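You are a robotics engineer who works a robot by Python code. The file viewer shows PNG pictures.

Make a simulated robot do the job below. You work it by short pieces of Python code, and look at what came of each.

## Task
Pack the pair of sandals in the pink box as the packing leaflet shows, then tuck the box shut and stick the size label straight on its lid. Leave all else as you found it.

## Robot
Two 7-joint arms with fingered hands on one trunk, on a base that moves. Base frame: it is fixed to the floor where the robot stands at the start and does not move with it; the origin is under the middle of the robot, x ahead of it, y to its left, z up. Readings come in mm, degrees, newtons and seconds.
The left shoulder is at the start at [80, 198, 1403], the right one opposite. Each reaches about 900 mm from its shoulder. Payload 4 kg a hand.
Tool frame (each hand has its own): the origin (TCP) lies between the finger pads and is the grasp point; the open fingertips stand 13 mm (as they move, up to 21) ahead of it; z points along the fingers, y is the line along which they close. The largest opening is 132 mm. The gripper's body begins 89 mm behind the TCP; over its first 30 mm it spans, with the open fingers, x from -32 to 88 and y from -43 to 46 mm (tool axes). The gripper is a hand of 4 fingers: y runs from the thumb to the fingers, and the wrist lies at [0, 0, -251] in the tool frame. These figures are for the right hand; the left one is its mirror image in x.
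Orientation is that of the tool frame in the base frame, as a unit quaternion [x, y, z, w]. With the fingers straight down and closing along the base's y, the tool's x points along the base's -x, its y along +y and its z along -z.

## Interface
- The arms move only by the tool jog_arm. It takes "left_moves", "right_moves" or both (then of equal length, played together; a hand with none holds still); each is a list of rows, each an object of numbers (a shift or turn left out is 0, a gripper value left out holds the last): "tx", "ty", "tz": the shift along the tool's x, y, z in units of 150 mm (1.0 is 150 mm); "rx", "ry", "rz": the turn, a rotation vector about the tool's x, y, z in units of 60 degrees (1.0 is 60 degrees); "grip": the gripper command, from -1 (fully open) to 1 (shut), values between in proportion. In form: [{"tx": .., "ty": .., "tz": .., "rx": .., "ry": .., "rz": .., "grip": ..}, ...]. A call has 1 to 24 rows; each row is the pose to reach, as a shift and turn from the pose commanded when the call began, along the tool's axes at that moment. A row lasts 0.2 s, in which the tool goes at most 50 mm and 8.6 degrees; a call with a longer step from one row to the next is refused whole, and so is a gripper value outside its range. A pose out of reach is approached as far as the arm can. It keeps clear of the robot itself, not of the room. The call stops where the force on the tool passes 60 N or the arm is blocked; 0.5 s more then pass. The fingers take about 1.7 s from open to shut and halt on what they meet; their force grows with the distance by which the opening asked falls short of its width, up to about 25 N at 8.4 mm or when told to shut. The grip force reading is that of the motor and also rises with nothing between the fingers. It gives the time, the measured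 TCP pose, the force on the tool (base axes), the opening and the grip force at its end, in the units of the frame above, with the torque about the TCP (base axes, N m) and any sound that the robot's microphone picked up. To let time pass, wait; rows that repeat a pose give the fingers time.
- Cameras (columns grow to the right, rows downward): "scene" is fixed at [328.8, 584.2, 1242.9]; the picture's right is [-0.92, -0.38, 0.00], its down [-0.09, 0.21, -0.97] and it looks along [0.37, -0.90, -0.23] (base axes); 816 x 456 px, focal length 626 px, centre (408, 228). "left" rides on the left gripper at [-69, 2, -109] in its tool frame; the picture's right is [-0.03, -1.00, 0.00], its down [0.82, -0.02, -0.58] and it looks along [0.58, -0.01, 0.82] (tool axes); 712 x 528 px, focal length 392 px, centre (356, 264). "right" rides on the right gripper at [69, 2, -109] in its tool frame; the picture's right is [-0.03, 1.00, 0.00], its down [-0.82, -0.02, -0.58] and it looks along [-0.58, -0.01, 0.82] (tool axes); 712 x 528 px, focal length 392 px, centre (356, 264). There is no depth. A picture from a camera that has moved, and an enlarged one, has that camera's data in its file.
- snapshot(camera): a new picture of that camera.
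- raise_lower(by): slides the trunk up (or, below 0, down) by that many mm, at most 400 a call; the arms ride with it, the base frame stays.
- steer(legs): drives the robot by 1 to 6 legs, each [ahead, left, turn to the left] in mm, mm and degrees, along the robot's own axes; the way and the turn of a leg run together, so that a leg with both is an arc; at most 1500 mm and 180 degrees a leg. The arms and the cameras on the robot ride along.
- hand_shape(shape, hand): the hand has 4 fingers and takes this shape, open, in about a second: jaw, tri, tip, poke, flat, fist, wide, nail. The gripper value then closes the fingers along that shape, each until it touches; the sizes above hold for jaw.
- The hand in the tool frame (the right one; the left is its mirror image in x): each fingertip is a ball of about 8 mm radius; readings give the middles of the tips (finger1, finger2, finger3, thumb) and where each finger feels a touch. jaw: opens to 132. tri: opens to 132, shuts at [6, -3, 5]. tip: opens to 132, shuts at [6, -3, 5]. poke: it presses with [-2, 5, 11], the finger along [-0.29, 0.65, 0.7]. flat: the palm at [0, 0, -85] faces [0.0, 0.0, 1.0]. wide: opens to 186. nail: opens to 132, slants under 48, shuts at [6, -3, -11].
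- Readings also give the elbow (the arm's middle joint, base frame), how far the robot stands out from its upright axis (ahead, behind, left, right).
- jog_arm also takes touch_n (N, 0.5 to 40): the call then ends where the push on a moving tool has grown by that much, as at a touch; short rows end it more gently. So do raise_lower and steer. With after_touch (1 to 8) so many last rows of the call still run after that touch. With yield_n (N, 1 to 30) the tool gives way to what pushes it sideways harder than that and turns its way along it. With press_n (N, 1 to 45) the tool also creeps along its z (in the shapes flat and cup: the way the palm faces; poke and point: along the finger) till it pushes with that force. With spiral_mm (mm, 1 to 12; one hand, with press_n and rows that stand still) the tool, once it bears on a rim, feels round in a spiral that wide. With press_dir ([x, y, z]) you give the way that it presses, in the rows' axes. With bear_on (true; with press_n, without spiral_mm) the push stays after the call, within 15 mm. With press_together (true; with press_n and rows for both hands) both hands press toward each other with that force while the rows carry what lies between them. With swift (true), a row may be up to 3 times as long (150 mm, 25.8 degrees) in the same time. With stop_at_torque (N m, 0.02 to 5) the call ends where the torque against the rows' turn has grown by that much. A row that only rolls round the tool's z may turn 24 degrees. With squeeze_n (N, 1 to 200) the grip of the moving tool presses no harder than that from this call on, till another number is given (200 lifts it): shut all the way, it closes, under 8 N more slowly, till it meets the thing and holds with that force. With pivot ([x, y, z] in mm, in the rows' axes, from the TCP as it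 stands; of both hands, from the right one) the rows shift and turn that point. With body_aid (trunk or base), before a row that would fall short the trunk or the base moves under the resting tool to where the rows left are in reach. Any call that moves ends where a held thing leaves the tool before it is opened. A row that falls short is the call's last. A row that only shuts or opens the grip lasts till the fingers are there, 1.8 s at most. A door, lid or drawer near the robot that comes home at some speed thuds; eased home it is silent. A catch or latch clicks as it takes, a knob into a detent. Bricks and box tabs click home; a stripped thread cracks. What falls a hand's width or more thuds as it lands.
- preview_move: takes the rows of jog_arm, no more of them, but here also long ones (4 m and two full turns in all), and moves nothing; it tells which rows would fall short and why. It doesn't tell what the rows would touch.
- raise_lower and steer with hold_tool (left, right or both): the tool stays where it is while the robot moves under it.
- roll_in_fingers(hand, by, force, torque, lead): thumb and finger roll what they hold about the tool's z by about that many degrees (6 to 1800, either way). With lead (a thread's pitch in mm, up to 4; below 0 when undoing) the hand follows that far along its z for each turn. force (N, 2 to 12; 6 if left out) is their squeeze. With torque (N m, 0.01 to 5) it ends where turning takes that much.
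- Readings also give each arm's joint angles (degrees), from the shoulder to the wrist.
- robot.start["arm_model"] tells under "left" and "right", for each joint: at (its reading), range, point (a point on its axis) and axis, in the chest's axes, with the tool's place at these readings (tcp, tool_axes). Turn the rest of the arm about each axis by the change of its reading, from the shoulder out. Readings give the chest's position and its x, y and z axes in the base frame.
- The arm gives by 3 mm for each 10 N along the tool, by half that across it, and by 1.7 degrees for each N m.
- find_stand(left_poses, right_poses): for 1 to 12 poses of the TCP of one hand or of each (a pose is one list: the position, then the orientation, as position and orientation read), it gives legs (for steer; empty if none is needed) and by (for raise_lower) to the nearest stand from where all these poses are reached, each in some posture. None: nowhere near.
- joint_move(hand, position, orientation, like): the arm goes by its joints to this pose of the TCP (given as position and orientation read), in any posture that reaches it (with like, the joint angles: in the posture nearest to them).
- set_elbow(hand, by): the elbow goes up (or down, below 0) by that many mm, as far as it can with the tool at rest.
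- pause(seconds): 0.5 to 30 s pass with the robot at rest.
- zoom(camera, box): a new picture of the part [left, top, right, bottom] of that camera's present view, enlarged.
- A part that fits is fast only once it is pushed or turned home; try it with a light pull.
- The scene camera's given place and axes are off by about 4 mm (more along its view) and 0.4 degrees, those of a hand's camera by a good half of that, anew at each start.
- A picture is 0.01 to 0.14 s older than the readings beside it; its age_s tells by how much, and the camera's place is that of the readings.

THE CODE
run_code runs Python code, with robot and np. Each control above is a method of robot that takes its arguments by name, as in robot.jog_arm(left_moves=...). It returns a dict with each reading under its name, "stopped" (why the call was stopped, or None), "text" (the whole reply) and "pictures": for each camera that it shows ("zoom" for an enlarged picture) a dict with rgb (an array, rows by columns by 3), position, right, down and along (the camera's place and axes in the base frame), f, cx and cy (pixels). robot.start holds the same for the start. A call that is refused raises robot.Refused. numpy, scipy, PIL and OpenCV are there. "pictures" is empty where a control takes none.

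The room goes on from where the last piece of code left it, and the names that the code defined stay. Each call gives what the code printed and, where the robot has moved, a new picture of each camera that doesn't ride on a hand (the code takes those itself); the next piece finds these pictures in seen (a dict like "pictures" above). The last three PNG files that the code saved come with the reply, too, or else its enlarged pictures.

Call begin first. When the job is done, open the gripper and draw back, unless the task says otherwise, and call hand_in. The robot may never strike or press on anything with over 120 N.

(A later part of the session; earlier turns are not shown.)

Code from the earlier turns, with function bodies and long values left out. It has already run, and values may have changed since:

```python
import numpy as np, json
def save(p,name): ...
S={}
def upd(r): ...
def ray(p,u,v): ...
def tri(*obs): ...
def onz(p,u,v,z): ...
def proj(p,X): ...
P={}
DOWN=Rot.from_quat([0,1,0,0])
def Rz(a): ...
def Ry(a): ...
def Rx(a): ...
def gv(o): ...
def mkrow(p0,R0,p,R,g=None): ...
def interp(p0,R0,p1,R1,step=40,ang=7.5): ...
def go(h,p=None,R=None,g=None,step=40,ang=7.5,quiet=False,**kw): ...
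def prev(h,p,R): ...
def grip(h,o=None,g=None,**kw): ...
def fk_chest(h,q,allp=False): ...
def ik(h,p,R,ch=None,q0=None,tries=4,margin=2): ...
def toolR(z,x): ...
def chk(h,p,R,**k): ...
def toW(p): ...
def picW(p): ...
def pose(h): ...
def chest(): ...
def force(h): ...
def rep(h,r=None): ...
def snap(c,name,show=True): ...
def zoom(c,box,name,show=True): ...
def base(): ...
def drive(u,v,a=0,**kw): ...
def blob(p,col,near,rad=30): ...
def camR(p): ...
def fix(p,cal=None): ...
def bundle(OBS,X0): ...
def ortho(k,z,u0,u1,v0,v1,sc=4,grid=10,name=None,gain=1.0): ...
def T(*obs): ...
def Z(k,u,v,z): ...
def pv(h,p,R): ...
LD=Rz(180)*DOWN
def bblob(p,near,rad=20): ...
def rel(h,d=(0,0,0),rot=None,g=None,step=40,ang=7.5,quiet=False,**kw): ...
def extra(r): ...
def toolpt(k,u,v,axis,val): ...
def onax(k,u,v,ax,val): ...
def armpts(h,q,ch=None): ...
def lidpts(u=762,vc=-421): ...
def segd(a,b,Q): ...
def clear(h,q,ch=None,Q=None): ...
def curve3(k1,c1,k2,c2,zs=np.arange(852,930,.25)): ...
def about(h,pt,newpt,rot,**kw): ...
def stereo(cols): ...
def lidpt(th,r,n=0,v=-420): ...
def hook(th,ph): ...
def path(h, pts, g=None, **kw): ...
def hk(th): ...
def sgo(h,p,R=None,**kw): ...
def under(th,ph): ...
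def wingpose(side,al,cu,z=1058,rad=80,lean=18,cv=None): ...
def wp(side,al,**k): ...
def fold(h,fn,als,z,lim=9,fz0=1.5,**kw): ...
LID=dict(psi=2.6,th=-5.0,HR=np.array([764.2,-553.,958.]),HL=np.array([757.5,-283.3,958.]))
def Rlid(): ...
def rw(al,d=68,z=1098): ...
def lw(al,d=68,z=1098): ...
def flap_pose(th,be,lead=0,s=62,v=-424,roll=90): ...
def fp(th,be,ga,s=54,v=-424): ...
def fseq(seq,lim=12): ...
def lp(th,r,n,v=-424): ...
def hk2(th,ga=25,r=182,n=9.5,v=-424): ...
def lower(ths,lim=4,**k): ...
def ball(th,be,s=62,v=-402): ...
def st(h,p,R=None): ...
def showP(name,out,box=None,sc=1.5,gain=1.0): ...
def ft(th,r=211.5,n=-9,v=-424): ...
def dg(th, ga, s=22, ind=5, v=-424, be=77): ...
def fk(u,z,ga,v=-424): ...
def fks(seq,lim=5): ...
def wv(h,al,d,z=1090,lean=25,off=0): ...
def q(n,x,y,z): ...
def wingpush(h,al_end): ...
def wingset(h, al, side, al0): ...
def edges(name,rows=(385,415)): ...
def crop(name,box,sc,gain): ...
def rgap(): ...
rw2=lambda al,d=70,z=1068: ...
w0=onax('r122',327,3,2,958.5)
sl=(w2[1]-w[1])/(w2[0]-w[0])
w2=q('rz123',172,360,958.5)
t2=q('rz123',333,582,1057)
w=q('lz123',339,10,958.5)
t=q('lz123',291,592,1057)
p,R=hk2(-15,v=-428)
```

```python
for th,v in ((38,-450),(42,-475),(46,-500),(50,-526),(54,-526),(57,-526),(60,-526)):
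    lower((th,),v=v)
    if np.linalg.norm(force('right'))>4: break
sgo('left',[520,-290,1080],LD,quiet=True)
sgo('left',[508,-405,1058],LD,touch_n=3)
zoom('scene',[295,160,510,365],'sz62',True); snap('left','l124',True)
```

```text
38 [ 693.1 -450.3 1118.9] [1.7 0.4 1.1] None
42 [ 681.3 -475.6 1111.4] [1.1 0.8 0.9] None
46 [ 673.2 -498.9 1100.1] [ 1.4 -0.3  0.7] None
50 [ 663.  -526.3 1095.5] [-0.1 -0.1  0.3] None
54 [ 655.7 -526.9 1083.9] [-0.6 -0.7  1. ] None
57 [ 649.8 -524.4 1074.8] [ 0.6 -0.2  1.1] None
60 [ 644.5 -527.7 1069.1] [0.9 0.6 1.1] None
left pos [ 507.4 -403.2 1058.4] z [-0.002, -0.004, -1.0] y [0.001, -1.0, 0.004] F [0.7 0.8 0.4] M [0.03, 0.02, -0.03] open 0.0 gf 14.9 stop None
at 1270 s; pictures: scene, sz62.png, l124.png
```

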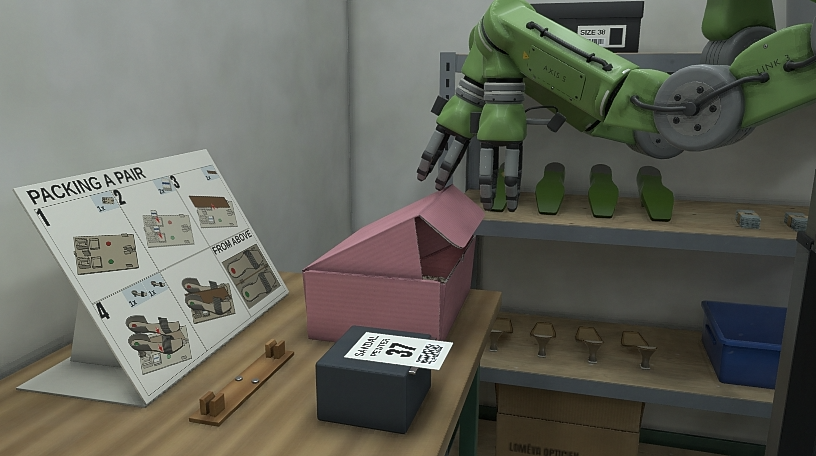

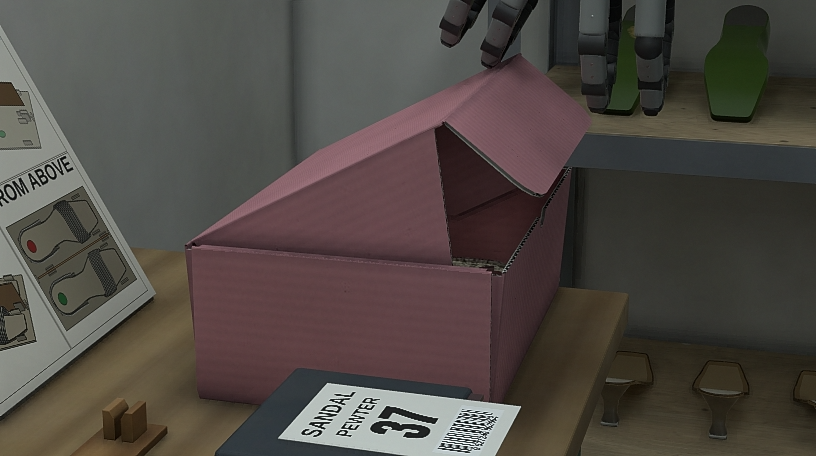

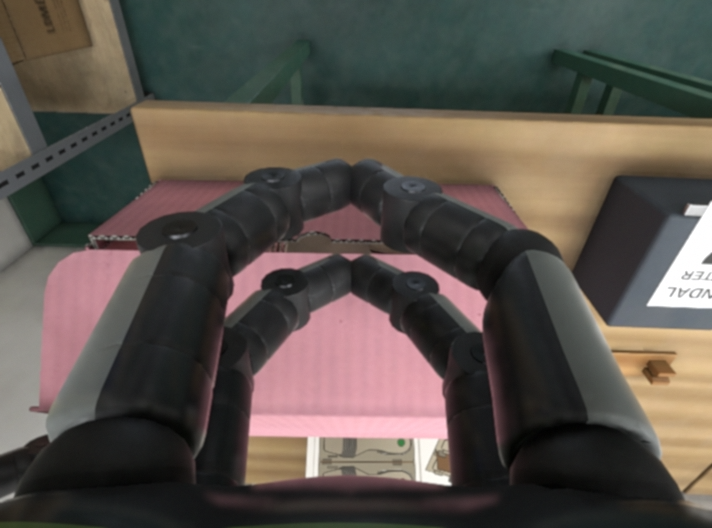

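```python
hg=onax('sz62',188,248,1,-290); cr=onax('sz62',444,124,1,-293); fw=onax('sz62',503,272,1,-286); print(hg,cr,fw,onax('sz62',540,196,1,-308),'side end',onax('sz62',491,272,1,-284), onax('sz62',570,168,1,-574))
grip('left',20,squeeze_n=200); grip('left',g=1)
HN=np.array([hg[0],-428.,958.]); print(lp(60.5,202,0))
for be in (60,70,80,90,100):
    p=ball(60.5,be,v=-407); go('left',p,LD,step=4,quiet=True); print(be,p.round(1),pose('left')[0].round(1),force('left').round(1),force('right').round(1),S.get('stopped'))
    if S.get('stopped') or np.linalg.norm(force('left'))>6: break
zoom('scene',[390,170,520,310],'sz63',True); snap('left','l125',True)
```

```text
[ 787.9 -290.   954.7] [ 607.8 -293.  1051.9] [ 566.5 -286.   958.7] [ 547.6 -308.  1004.8] side end [ 573.9 -284.   958.7] [ 571.6 -574.   956.7]
left pos [ 507.4 -403.2 1058.6] z [-0.002, -0.004, -1.0] y [0.001, -1.0, 0.004] F [ 0.6 -0.1  0.6] M [0.01, 0.03, -0.04] open 20.0 gf 0.1 stop None
left pos [ 507.4 -403.2 1058.6] z [-0.002, -0.004, -1.0] y [0.001, -1.0, 0.004] F [-0.4  1.1  0. ] M [0.01, 0.01, 0.01] open 0.0 gf 22.6 stop None
[ 612.1 -424.  1057.5]
60 [ 535.9 -407.  1039.2] [ 536.5 -408.2 1037.6] [ 0.6 -0.8  0. ] [ 1.6 -0.2  1. ] None
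70 [ 540.8 -407.  1029.4] [ 539.7 -405.2 1029.3] [ 0.5 -0.3 -0.1] [ 0.   0.  -0.1] None
80 [ 547.4 -407.  1020.7] [ 547.7 -407.4 1020.6] [0.3 0.1 0.8] [-0.3 -0.5  0.1] None
90 [ 555.3 -407.  1013.2] [ 555.1 -407.6 1013.3] [-1.3 -0.   1.8] [-0.7  0.2  0. ] None
100 [ 564.5 -407.  1007.2] [ 564.1 -407.7 1007.2] [-2.9  0.5  1.4] [ 0.3 -0.6  0.3] None
at 1279 s; pictures: scene, sz63.png, l125.png
```

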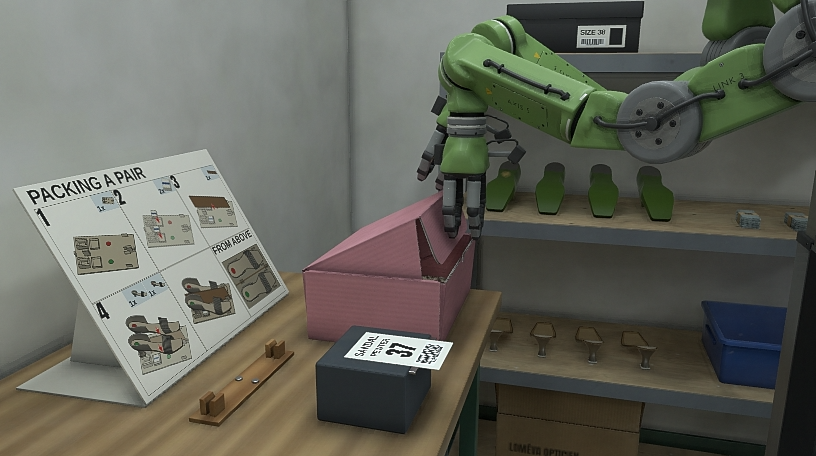

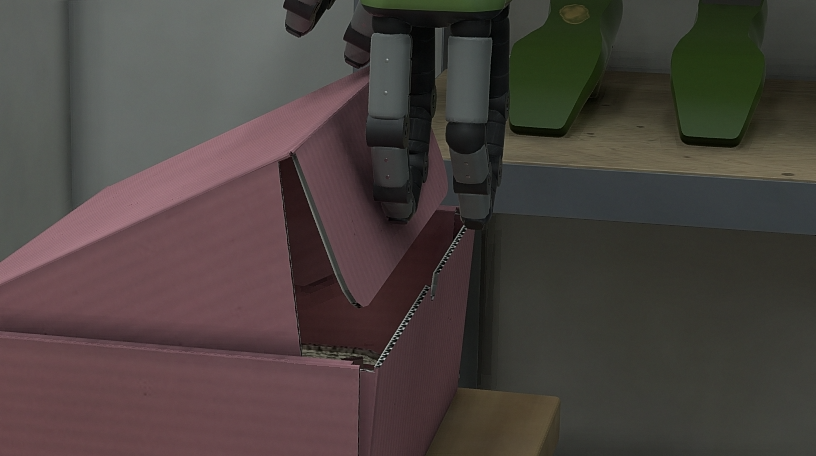

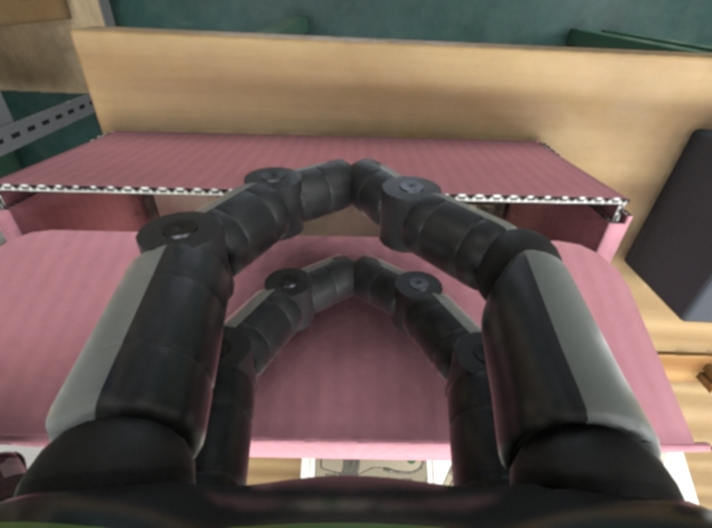

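```python
print('tip',onax('sz63',360,306,1,-308),'wall',onax('sz63',376,369,1,-286))
HN=np.array([786.,-428.,957.])
st('right',*hk2(63,v=-526)); st('left',[563,-407,996],LD)
st('right',*hk2(66,v=-526)); st('left',[561.5,-407,987],LD)
st('right',*hk2(69,v=-526)); st('left',[560,-407,980],LD)
zoom('scene',[400,220,490,300],'sz64',True)
```

```text
tip [ 578.9 -308.   978.5] wall [ 566.5 -286.   957.2]
right [ 642.4 -526.  1060.2] [ 641.8 -524.9 1060. ] FL [-3.2 -1.2 -0.4] FR [ 0.2 -0.7  1.4] None
left [ 563 -407  996] [ 563.5 -405.8  996.6] FL [-3.4 -0.6  1.7] FR [-0.2  0.6 -0.1] None
right [ 637.8 -526.  1051.8] [ 638.7 -526.6 1051.4] FL [-2.6 -1.1  0.9] FR [-0.5  0.2  0.3] None
left [ 561.5 -407.   987. ] [ 562.7 -407.5  987.2] FL [-2.6  0.8  0.7] FR [0.5 0.6 0.2] None
right [ 633.7 -526.  1043.2] [ 634.9 -526.6 1044. ] FL [-2.2  0.3  0.2] FR [ 1.4 -0.1  0.1] None
left [ 560 -407  980] [ 559.  -408.7  979.7] FL [-1.4  0.3  0.1] FR [ 0.5  0.4 -0.4] None
at 1286 s; pictures: scene, sz64.png
```

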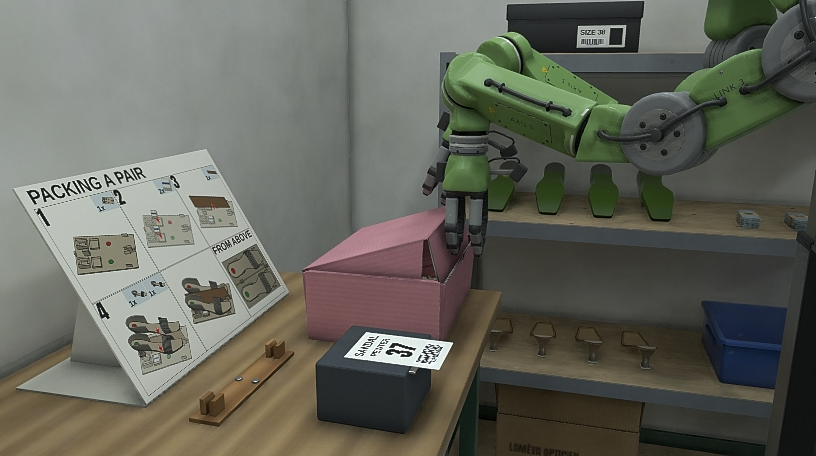

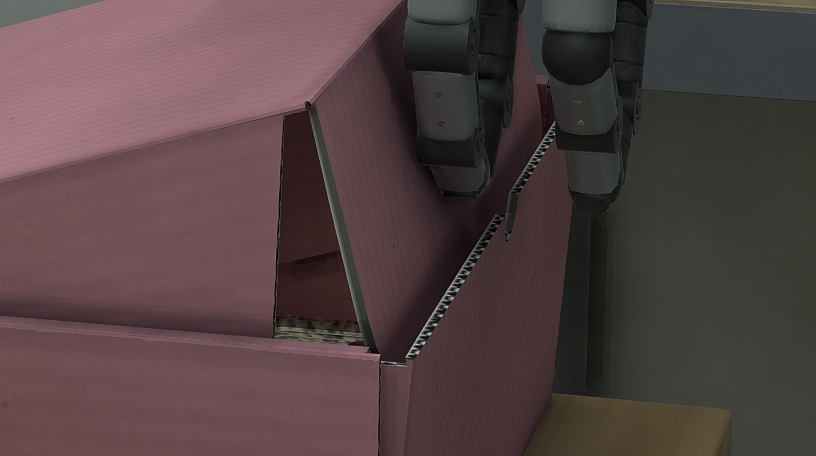

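```python
st('right',*hk2(72.5,v=-526))
rel('left',(-22,0,8),step=6,quiet=True); sgo('left',[520,-300,1050],LD,quiet=True); sgo('left',[520,-210,1070],LD,quiet=True)
st('right',*hk2(74.5,v=-526))
rel('right',(3,0,25),step=8,quiet=True)
sgo('right',[630,-600,1060],Ry(-10)*DOWN,quiet=True)
sgo('right',[600,-590,1020],DOWN,g=gv(60))
zoom('scene',[295,180,510,365],'sz65',True); snap('right','r126',True)
```

```text
right [ 629.5 -526.  1032.9] [ 629.3 -526.6 1032.2] FL [-1.8  0.9 -0.6] FR [1.6 0.2 1.3] None
right [ 627.4 -526.  1026.9] [ 628.2 -524.7 1027.3] FL [ 0.7  0.3 -0.3] FR [ 0.5 -0.6  1.4] None
right pos [ 599.7 -591.7 1020.5] z [-0.002, -0.008, -1.0] y [0.007, 1.0, -0.008] F [ 0.3 -0.   0.6] M [0.0, 0.02, -0.01] open 57.1 gf 0.1 stop None
at 1294 s; pictures: scene, sz65.png, r126.png
```

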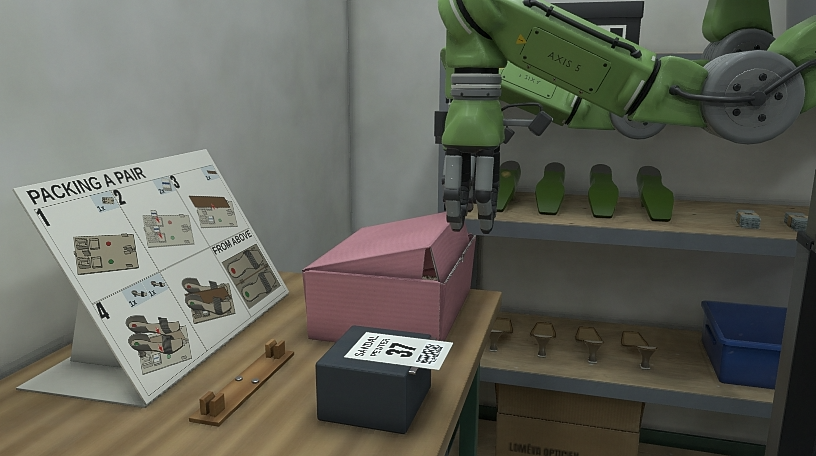

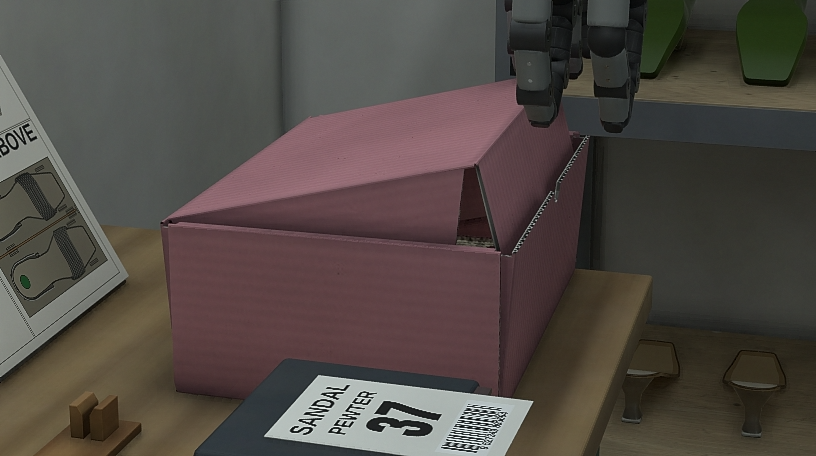

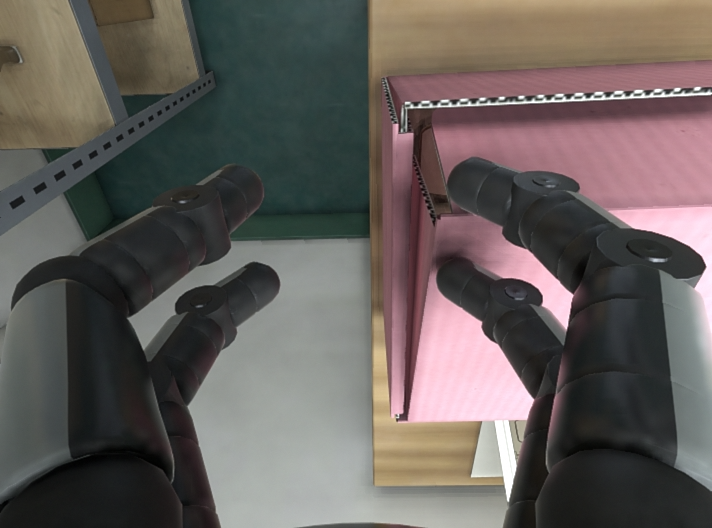

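```python
print('wall',onax('r126',392,140,2,958.5),onax('r126',391,410,2,958.5))
go('right',[600,-585,1050],DOWN,step=15,quiet=True)
go('right',[625,-568,1045],DOWN,step=10)
zoom('right',[310,70,430,230],'rz127',False); showP('rz127','v1',box=(180,0,530,528),gain=2.5,sc=1.7); print(P['rz127']['position'])
```

```text
wall [ 583.9 -577.3  958.5] [ 774.1 -574.7  958.5]
right pos [ 624.8 -570.  1046.3] z [0.004, 0.004, -1.0] y [-0.003, 1.0, 0.004] F [-0.3 -0.2  0.3] M [0.0, 0.01, 0.0] open 60.0 gf 0.1 stop None
[ 555.3 -568.5 1155.1]
at 1296 s; pictures: scene, v1.png
```

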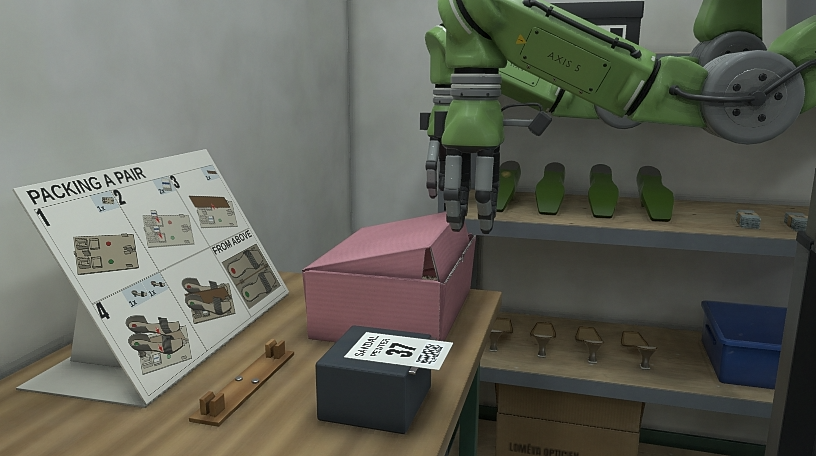

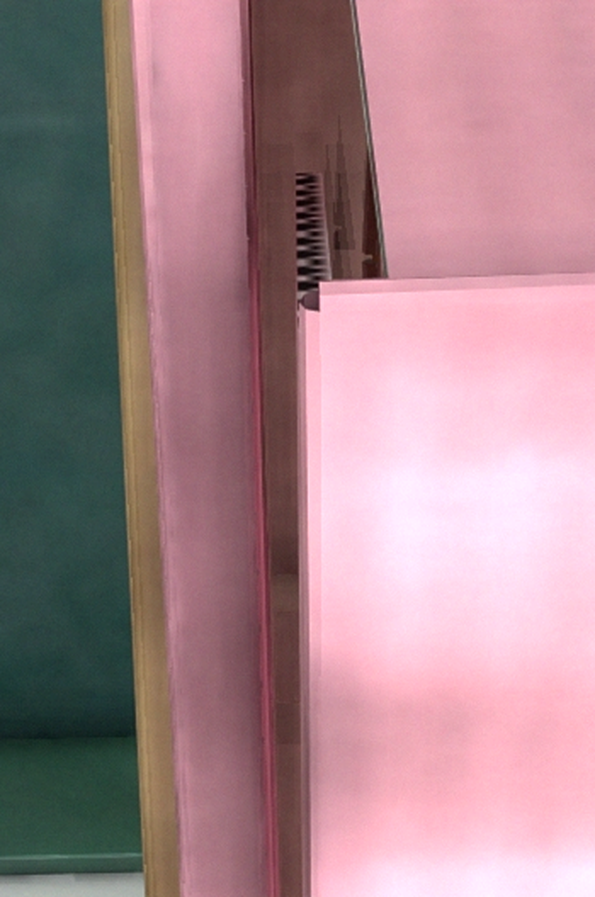

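```python
RN=Rz(90.8)*Ry(-15)*DOWN
def nd(v,u=622,z=970): return np.array([u,v,z])-RN.apply([-18,0,5])
sgo('right',[622,-620,1040],Rz(45)*Ry(-8)*DOWN,g=1,quiet=True)
sgo('right',nd(-592,z=1010),RN,quiet=True)
sgo('right',nd(-588),RN,step=10,touch_n=3)
go('right',nd(-577),RN,step=3,touch_n=2.5)
for i in range(12):
    rel('right',(0,0.8,0),quiet=True); r=robot.pause(seconds=0.5); upd(r); f=np.array(S['right_mean force']); print((pose('right')[0]+RN.apply([-18,0,5])).round(1),f.round(1))
    if f[1]<-2.4: break
snap('right','r128',True)
```

```text
right pos [ 622.2 -608.8  968.3] z [0.004, 0.255, -0.967] y [-1.0, -0.018, -0.009] F [ 0.1 -1.3 -0.1] M [-0.01, 0.01, 0.01] open 0.2 gf 25.5 stop None
right pos [ 622.4 -595.1  972.9] z [-0.008, 0.259, -0.966] y [-1.0, -0.008, 0.006] F [-0.6  0.7 -0.6] M [-0.02, 0.03, 0.0] open 0.2 gf 24.9 stop None
[ 622.2 -574.2  971.7] [0.  0.3 0.2]
[ 621.6 -574.2  973.5] [-0.   0.2  0. ]
[ 622.7 -572.9  971.1] [-0.6 -0.1  0.1]
[ 621.8 -572.9  973.1] [ 0.  -0.1  0.3]
[ 621.8 -572.9  973.1] [-0.5 -0.3  0.1]
[ 621.7 -571.7  971.4] [0.2 0.  0.3]
[ 621.3 -570.9  971.1] [-0.1 -0.6 -0.6]
[ 621.4 -569.9  972.5] [ 0.2 -1.5  0.3]
[ 621.3 -568.9  972.9] [ 0.2 -2.3 -0.4]
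[ 621.3 -568.8  972.9] [ 0.2 -2.5 -0.4]
at 1314 s; pictures: scene, r128.png
```

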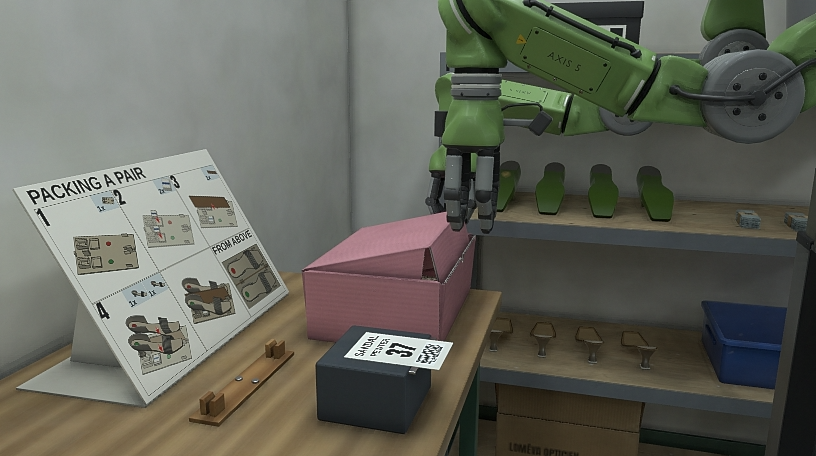

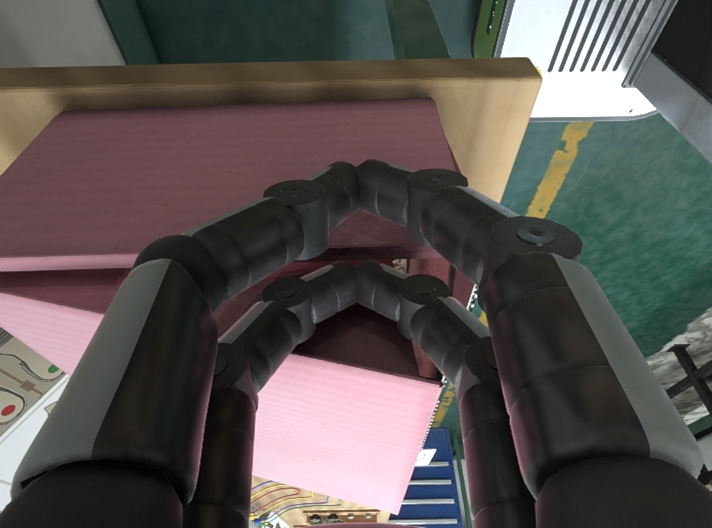

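```python
for i in range(2):
    rel('right',(0,0.7,0),quiet=True); r=robot.pause(seconds=0.5); upd(r); f=np.array(S['right_mean force']); print((pose('right')[0]+RN.apply([-18,0,5])).round(1),f.round(1))
    if f[1]<-3.0: break
rel('right',(0,-20,0),step=5,quiet=True)
sgo('right',nd(-595,z=1030),RN,quiet=True)
sgo('right',[625,-585,1055],DOWN,g=gv(60),quiet=True)
go('right',[625,-568.5,1045],DOWN,step=10)
zoom('right',[310,70,430,230],'rz129',False); showP('rz129','v1',box=(180,0,530,528),gain=2.5,sc=1.7); print(P['rz129']['position'])
zoom('right',[335,150,385,230],'rz130',False); showP('rz130','v2',box=(230,0,480,528),gain=3.5,sc=1.7)
```

```text
[ 621.1 -568.4  972. ] [ 0.2 -2.1 -0.2]
[ 621.5 -566.4  972.6] [-0.6 -2.6  0.8]
right pos [ 625.2 -568.5 1045.4] z [0.004, -0.0, -1.0] y [0.005, 1.0, -0.0] F [-0.4  0.2 -0.4] M [-0.04, 0.0, 0.0] open 59.7 gf 0.1 stop None
[ 554.9 -567.6 1154.9]
at 1322 s; pictures: scene, v1.png, v2.png
```

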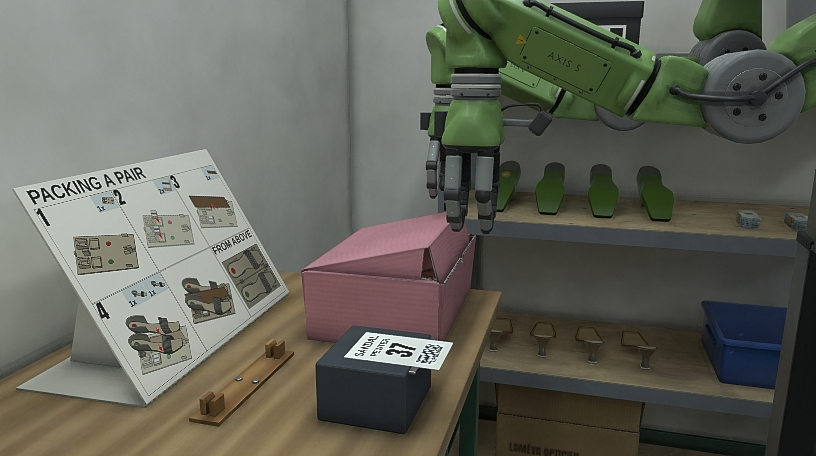

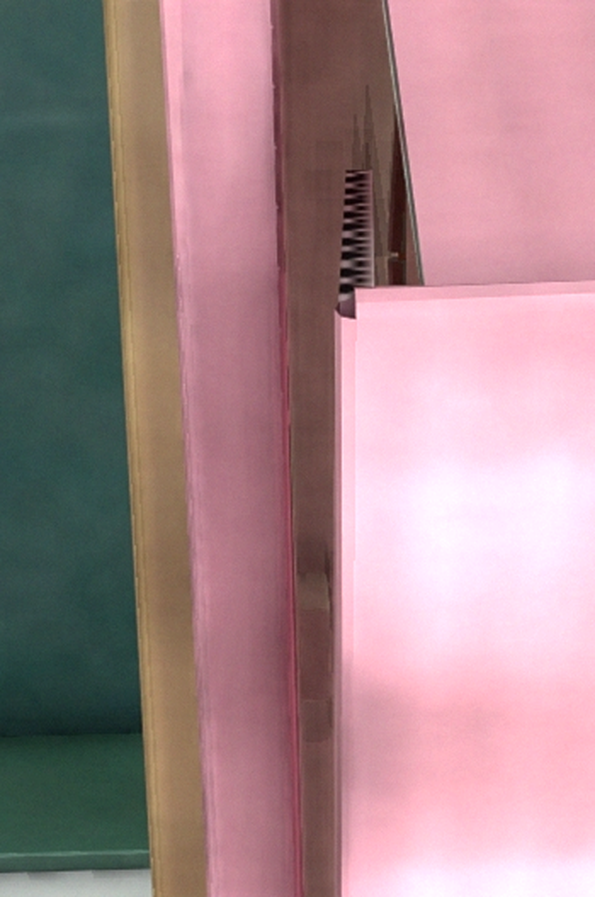

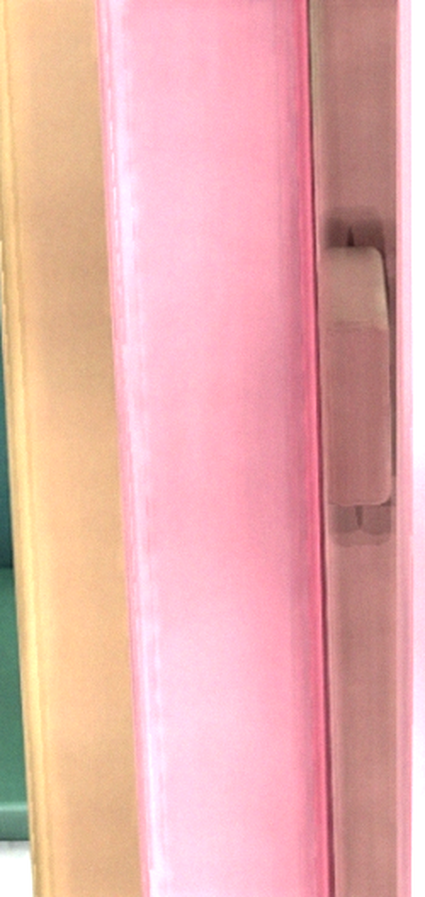

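```python
HN=np.array([787.,-425.,957.])
sgo('right',[625,-500,1065],Ry(-15)*DOWN,g=1,quiet=True)
p,R=hk2(68,v=-426); sgo('right',p,R,quiet=True)
lower((73,76,79,81,82.5,84,85.5,87),v=-426,lim=6)
zoom('scene',[295,190,510,365],'sz66',True)
```

```text
73 [ 630.7 -426.4 1031.5] [ 0.6 -0.9 -0.1] None
76 [ 626.9 -425.1 1021. ] [0.9 0.1 1.3] None
79 [ 624.4 -426.3 1016.3] [0.1 0.5 0.9] None
81 [ 623.6 -427.  1006.6] [0.3 0.2 1.3] None
82.5 [ 621.9 -425.9 1001.1] [0.3 0.1 0.8] None
84 [ 621.9 -425.3  998.5] [-0.8  0.3  1.1] None
85.5 [ 618.6 -426.   991.4] [0.3 0.5 0.3] None
87 [ 621.3 -424.6  988.8] [-0.4  1.   0.2] None
at 1331 s; pictures: scene, sz66.png
```

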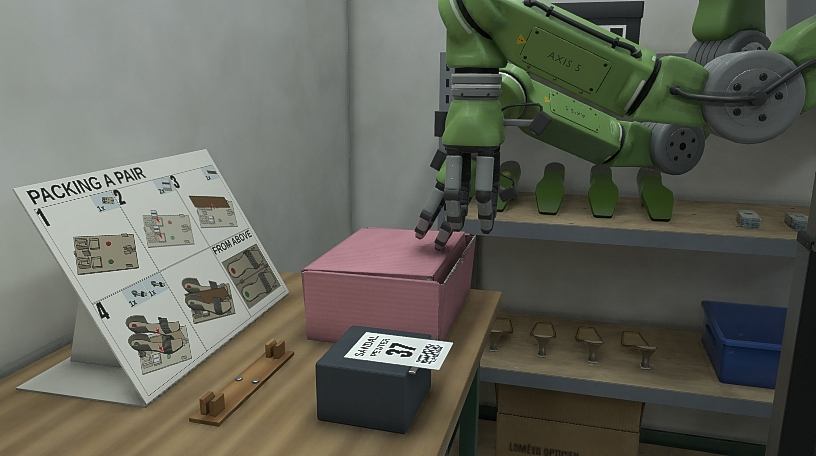

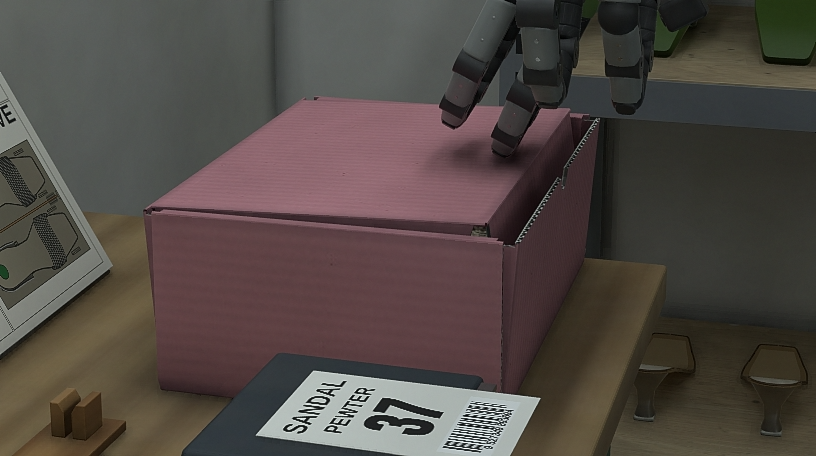

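```python
for th in (88,89,90,90.7):
    lower((th,),v=-426,lim=6)
    if np.linalg.norm(force('right'))>5: break
zoom('scene',[295,205,490,355],'sz67',True)
```

```text
88 [ 619.  -427.9  985.5] [0.7 0.2 1.1] None
89 [ 620.  -426.   981.8] [-0.3 -1.3  1.1] None
90 [ 618.6 -426.6  979.6] [-0.5 -0.3  3.1] None
90.7 [ 618.6 -426.4  979.2] [ 0.8 -1.4  7. ] None
halt
at 1333 s; pictures: scene, sz67.png
```

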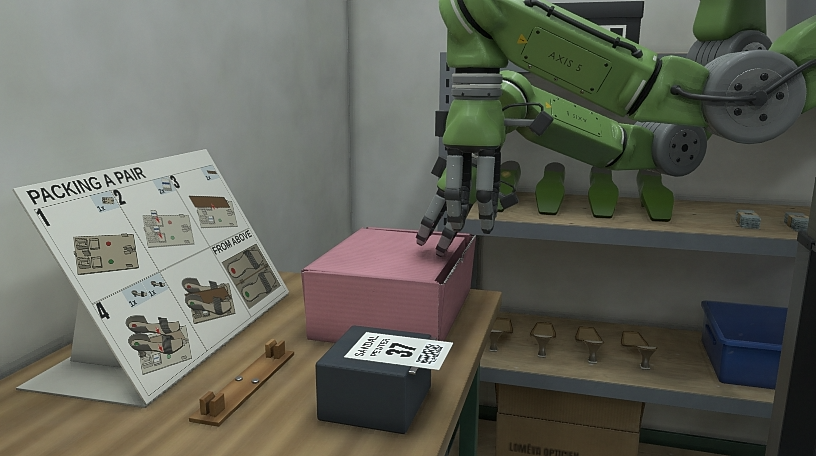

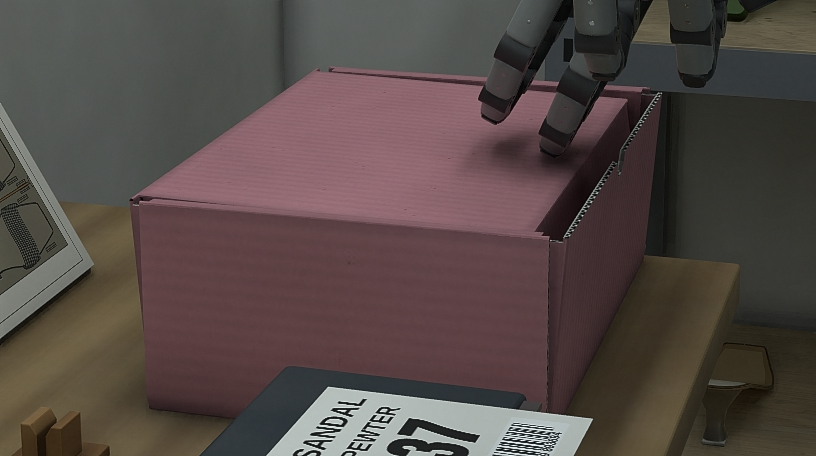

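```python
for i in range(7):
    rel('right',(-1.2,0,0),quiet=True); r=robot.pause(seconds=0.5); upd(r); f=np.array(S['right_mean force']); print(pose('right')[0].round(1),f.round(1))
    if f[0]>4.0: break
zoom('scene',[295,205,490,355],'sz68',True)
```

```text
[ 618.7 -426.3  979.1] [-0.4 -1.5  7.8]
[ 618.4 -426.1  979.1] [ 1.1 -2.1  7.6]
[ 617.8 -424.8  979.2] [ 2.6 -0.7  6.9]
[ 616.4 -424.9  979. ] [ 2.7 -0.   6.8]
[ 614.3 -424.8  978.6] [2.8 0.5 6.6]
[ 614.1 -424.7  978.5] [3.9 0.2 8.4]
[ 612.4 -424.9  977.9] [ 3.7 -0.4  8.8]
at 1339 s; pictures: scene, sz68.png
```

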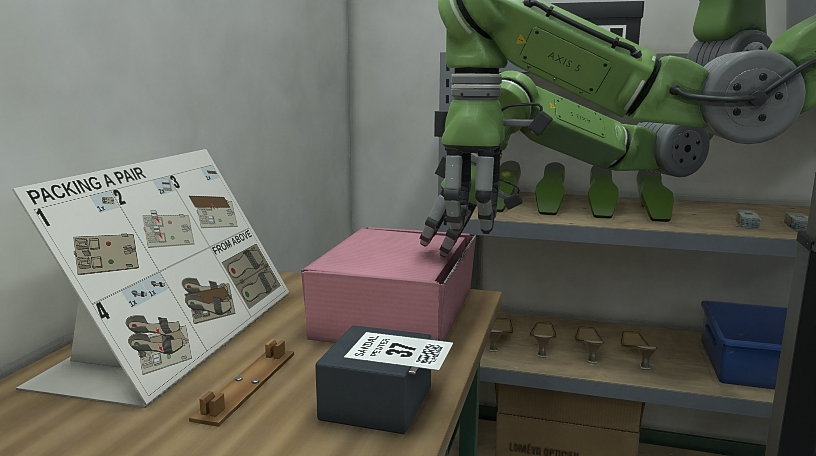

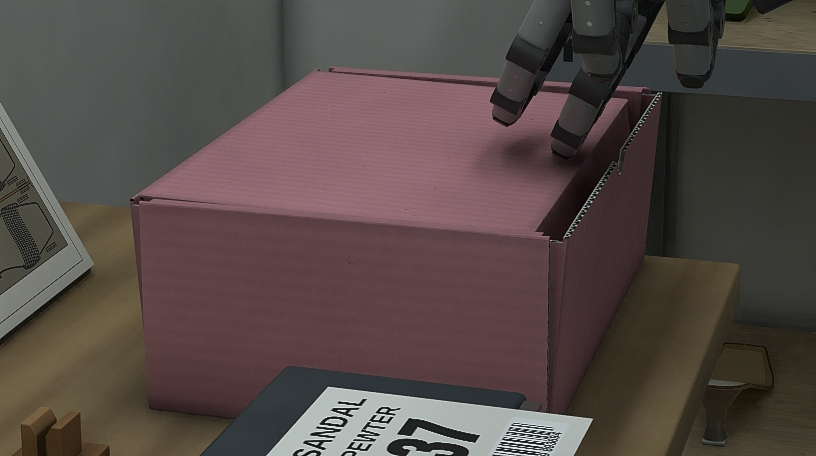

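```python
rel('right',(1,0,12),step=4,quiet=True); rel('right',(0,0,40),quiet=True)
r=robot.pause(seconds=2); upd(r)
zoom('scene',[295,205,490,355],'sz69',True)
sgo('right',[640,-428,1060],DOWN,g=-1)
snap('right','r131',True)
```

```text
right pos [ 640.4 -429.5 1060.2] z [-0.0, -0.004, -1.0] y [-0.001, 1.0, -0.004] F [-0.  -0.2  0.3] M [0.01, 0.02, 0.02] open 131.6 gf 0.1 stop None
at 1344 s; pictures: scene, sz69.png, r131.png
```

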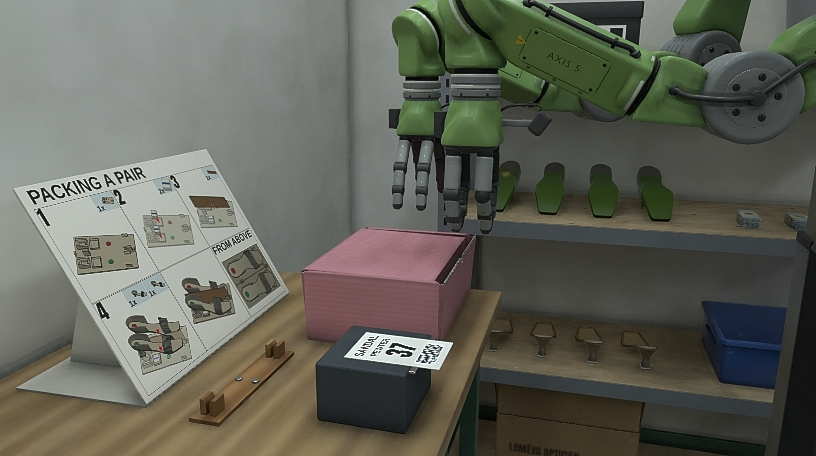

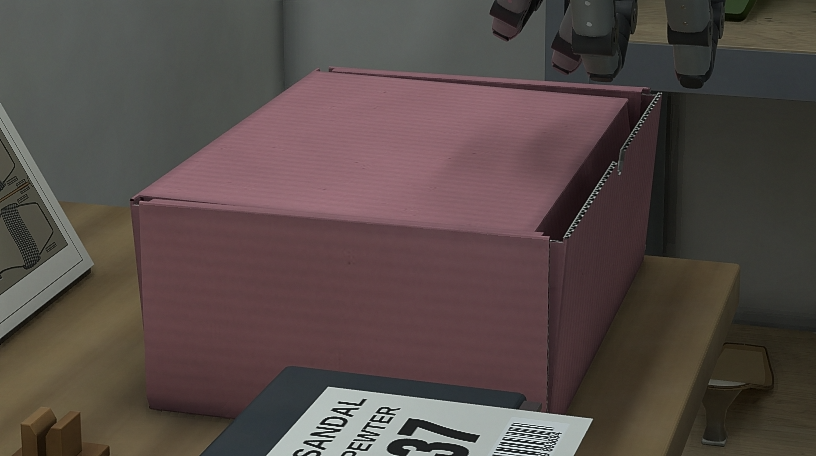

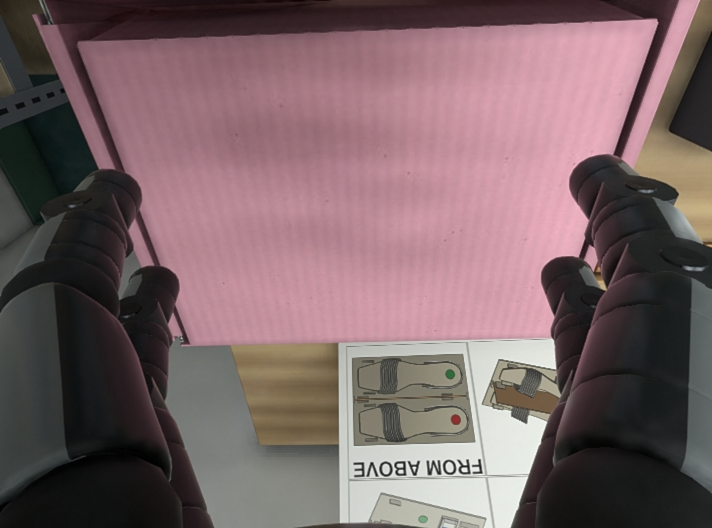

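```python
print('hinge',onax('r131',190,344,2,957),onax('r131',540,340,2,957),'crease',onax('r131',80,42,2,955),onax('r131',657,20,2,955))
drive(150,-424,0)
RB=Rz(0.7)*DOWN
sgo('right',[825,-426,1010],RB,quiet=True)
sgo('right',[825,-426,950],RB,step=15,touch_n=3)
for i in range(12):
    rel('right',(-2,0,0),step=1,quiet=True); r=robot.pause(seconds=0.5); upd(r); f=np.array(S['right_mean force']); print(pose('right')[0].round(1),f.round(1))
    if f[0]>6: break
zoom('scene',[295,205,490,355],'sz70',True)
```

```text
hinge [ 790.7 -562.2  957. ] [ 792.7 -296.1  957. ] crease [ 589.1 -560.8  955. ] [ 586.9 -292.1  955. ]
base [ 153.7 -422.     0.1] None
NOT MOVED right hand would fall short: row 1 (row 1: the arm is stretched; short by 37.0 mm and 0.0 degrees; the last pose is in reach with the trunk moved by -50.0 mm; with body_aid the robot looks for a place from which the rows are in reach)
Traceback (most recent call last):
  File "code268", line 5, in <module>
    sgo('right',[825,-426,950],RB,step=15,touch_n=3)
    ~~~^^^^^^^^^^^^^^^^^^^^^^^^^^^^^^^^^^^^^^^^^^^^^
  File "code126", line 5, in sgo
    if 'short' in t: print('NOT MOVED',t);raise RuntimeError('reach')
                                          ^^^^^^^^^^^^^^^^^^^^^^^^^^^
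RuntimeError: reach
at 1348 s; pictures: scene
```

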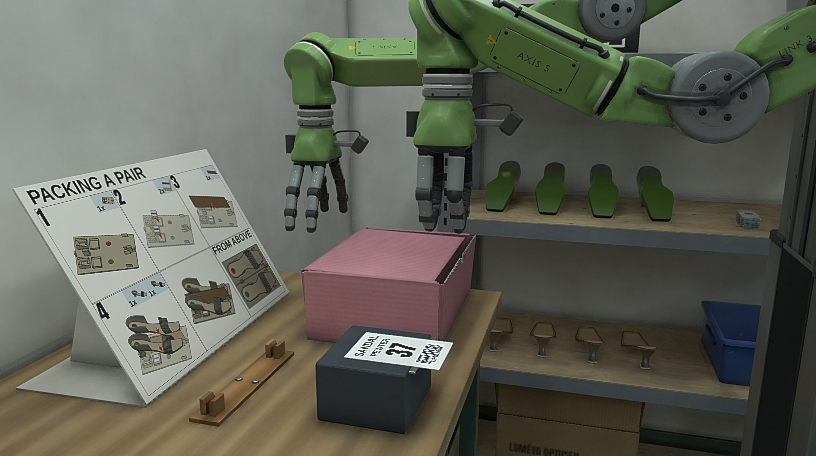

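```python
rep('right'); rep('left')
r=robot.raise_lower(by=-60,touch_n=4); upd(r); rep('right')
go('right',[824,-426,950],RB,step=5,touch_n=3)
for i in range(12):
    rel('right',(-2,0,0),step=1,quiet=True); r=robot.pause(seconds=0.5); upd(r); f=np.array(S['right_mean force']); print(pose('right')[0].round(1),f.round(1))
    if f[0]>6: break
zoom('scene',[295,205,490,355],'sz70',True)
```

```text
right pos [ 822.  -425.6 1013.2] z [0.006, -0.004, -1.0] y [-0.017, 1.0, -0.004] F [ 0.  -0.8 -0.5] M [-0.02, -0.05, -0.04] open 131.4 gf 0.1 stop None
left pos [ 552.9 -204.1 1069.1] z [0.002, 0.006, -1.0] y [0.015, -1.0, -0.006] F [-0.2 -0.5  0.5] M [0.01, -0.01, 0.0] open 0.0 gf 24.7 stop None
right pos [ 821.  -427.6  954.1] z [0.004, -0.002, -1.0] y [-0.017, 1.0, -0.002] F [ 1.  -0.   1.1] M [-0.01, -0.01, -0.02] open 131.4 gf 0.1 stop None
right pos [ 825.3 -425.1  951.7] z [0.002, -0.006, -1.0] y [-0.007, 1.0, -0.006] F [-1.2 -0.4  0.5] M [-0.02, 0.0, -0.03] open 131.4 gf 0.0 stop None
[ 822.6 -425.6  949.8] [-0.3  0.3  0. ]
[ 820.7 -425.7  951.1] [-0.3  0.  -0.1]
[ 818.4 -424.4  950.3] [-0.3  0.1 -0.2]
[ 817.1 -424.   950.5] [0.2 0.2 0.2]
[ 816.  -424.2  950.8] [2.5 0.6 0.3]
[ 812.6 -425.4  949.7] [2.8 0.  0.6]
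[ 811.  -426.1  951.9] [ 1.5 -0.  -1.1]
[ 808.7 -425.7  951.3] [2.6 0.1 0.5]
[ 806.4 -426.7  950.8] [ 1.7  0.5 -0.8]
[ 805.4 -425.2  950.5] [2.6 0.4 0.1]
[ 802.5 -425.8  951. ] [ 2.4  0.4 -0.3]
[ 800.9 -425.1  950.7] [ 2.8 -0.4  0.2]
at 1370 s; pictures: scene, sz70.png
```

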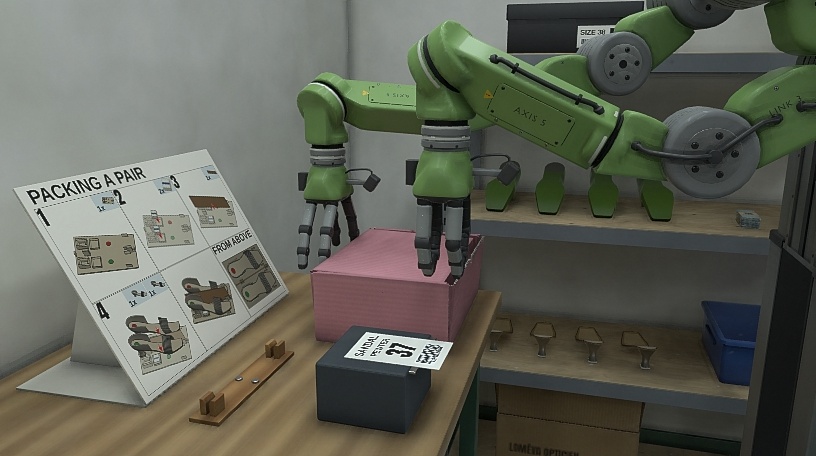

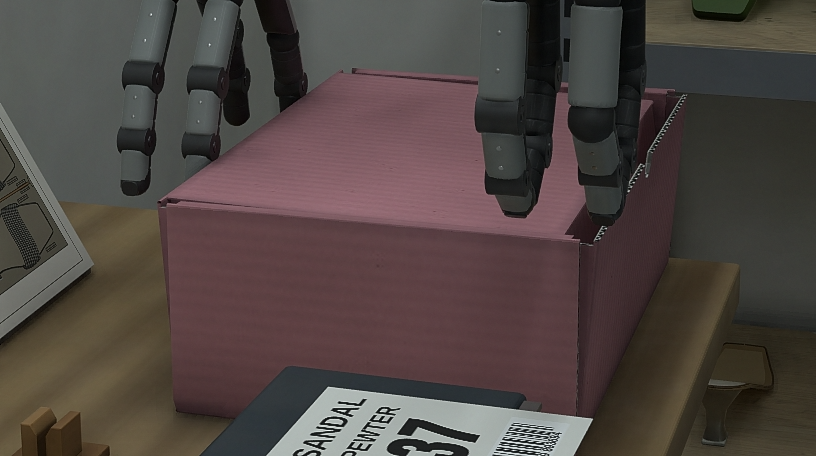

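```python
print(onax('sz70',596,244,1,-284),onax('sz70',686,95,1,-572),onax('sz70',160,203,1,-288))
RF=Rz(0.5)*LD
sgo('left',[535,-290,1010],RF,g=-1,quiet=True)
sgo('left',[520,-372,1000],RF,quiet=True)
sgo('left',[520,-372,950],RF,step=15,touch_n=3)
for i in range(16):
    rel('left',(2,0,0),step=1,quiet=True); r=robot.pause(seconds=0.5); upd(r); f=np.array(S['left_mean force']); print(pose('left')[0].round(1),f.round(1),S['right_mean force'])
    if f[0]<-7: break
zoom('scene',[295,205,510,355],'sz71',True); snap('left','l132',True)
```

```text
[ 552.8 -284.   956.1] [ 555.2 -572.   956.9] [ 774.9 -288.   955.9]
   > right_touch: [[25.0, 72.2, -6.0], -, -, [25.9, -71.5, -7.6]]
left pos [ 519.3 -370.9  950.5] z [-0.001, -0.01, -1.0] y [0.007, -1.0, 0.01] F [ 0.1  0.7 -0.6] M [0.01, 0.01, -0.01] open 131.5 gf 0.0 stop None
[ 520.7 -371.7  951.3] [ 0.2 -0.1 -0.1] [1.37, 0.15, -0.29]
[ 523.9 -371.6  950.4] [-0.1  0.   0.1] [2.14, 0.08, 0.01]
[ 523.4 -371.5  951.5] [-0.  -0.1  0. ] [1.64, 0.51, 0.14]
[ 527.5 -371.6  950.5] [-0.5 -0.1 -0.2] [1.71, -0.03, -0.25]
[ 528.2 -370.7  950.9] [-2.9 -0.6 -0.1] [2.28, 0.01, -0.71]
[ 531.  -370.9  951.2] [-3.6 -0.1 -0.1] [3.74, 0.83, 0.23]
[ 533.7 -372.   951.1] [-4.  -0.3 -0.8] [2.76, 0.24, -0.28]
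[ 532.8 -372.1  950.3] [-4.2  0.2 -0.5] [2.85, 0.2, -0.1]
[ 535.4 -371.4  952. ] [-4.3  1.   0.4] [2.27, -0.65, -0.57]
[ 537.7 -371.1  950.8] [-4.1  0.4  0. ] [2.72, 0.04, 0.02]
[ 538.7 -372.1  951.1] [-5.4 -0.3 -0.2] [2.48, 0.2, 0.03]
[ 541.2 -372.2  950.8] [-5.4 -0.2  0.4] [2.73, 0.22, -0.12]
[ 544.6 -371.1  950.1] [-6.5 -0.6  1. ] [3.6, -0.17, -0.55]
[ 543.9 -371.9  950.3] [-6.6 -0.3  1.5] [3.63, 0.07, -0.05]
[ 546.1 -372.9  951.2] [-9.8 -0.6  0.8] [6.91, 0.26, -0.79]
at 1394 s; pictures: scene, sz71.png, l132.png
```

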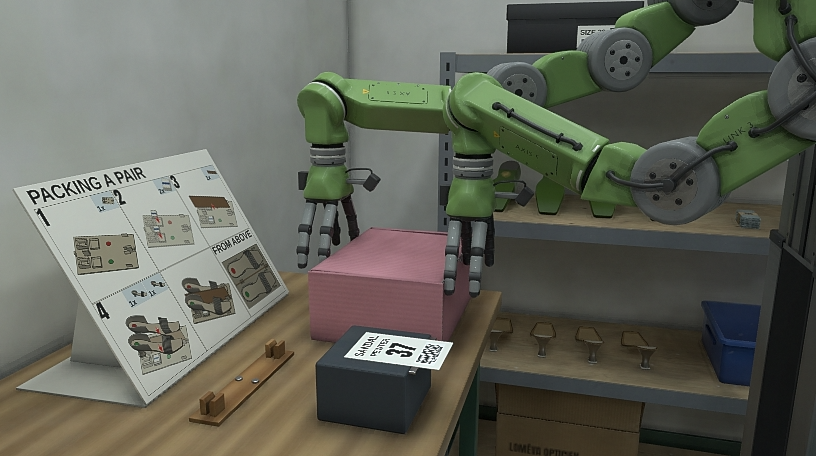

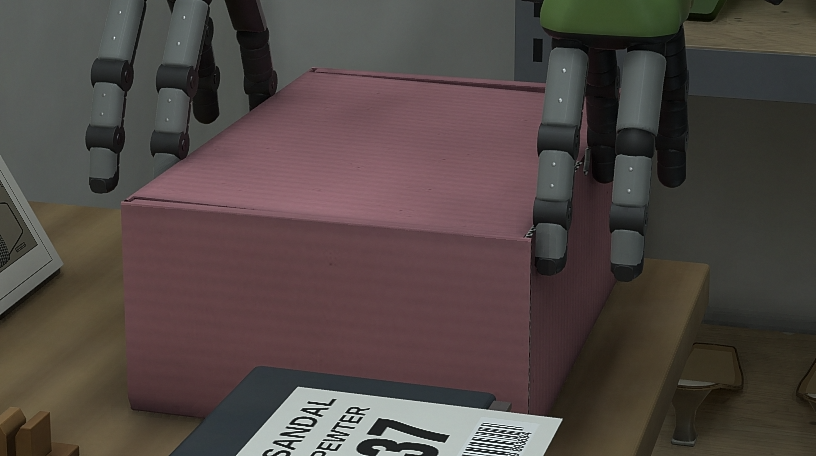

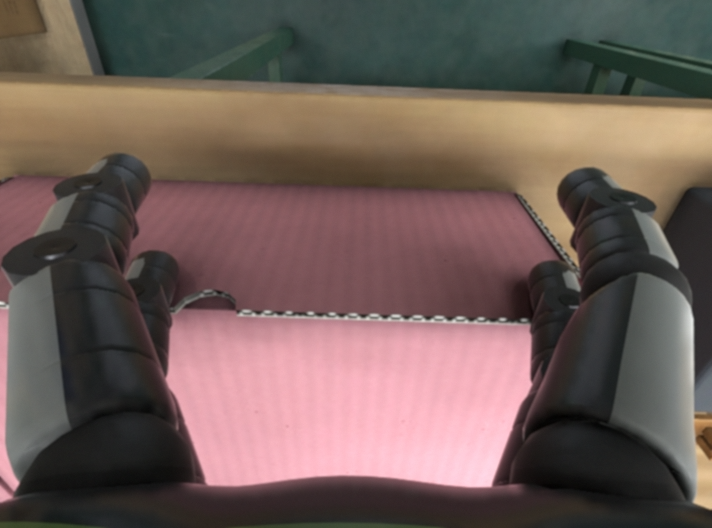

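```python
r=robot.pause(seconds=2); upd(r)
rel('left',(-3,0,0),step=1,quiet=True); rel('right',(3,0,0),step=1,quiet=True)
rel('left',(-16,0,0),step=3,quiet=True); rel('right',(12,0,0),step=3,quiet=True)
rel('right',(0,0,70),quiet=True); rel('left',(0,0,70),quiet=True)
sgo('left',[545,-200,1040],LD,quiet=True)
sgo('right',[640,-428,1050],Ry(8)*DOWN,quiet=True)
r=robot.pause(seconds=2); upd(r)
zoom('scene',[295,205,490,355],'sz72',True); snap('right','r133',True)
```

```text
at 1409 s; pictures: scene, sz72.png, r133.png
```

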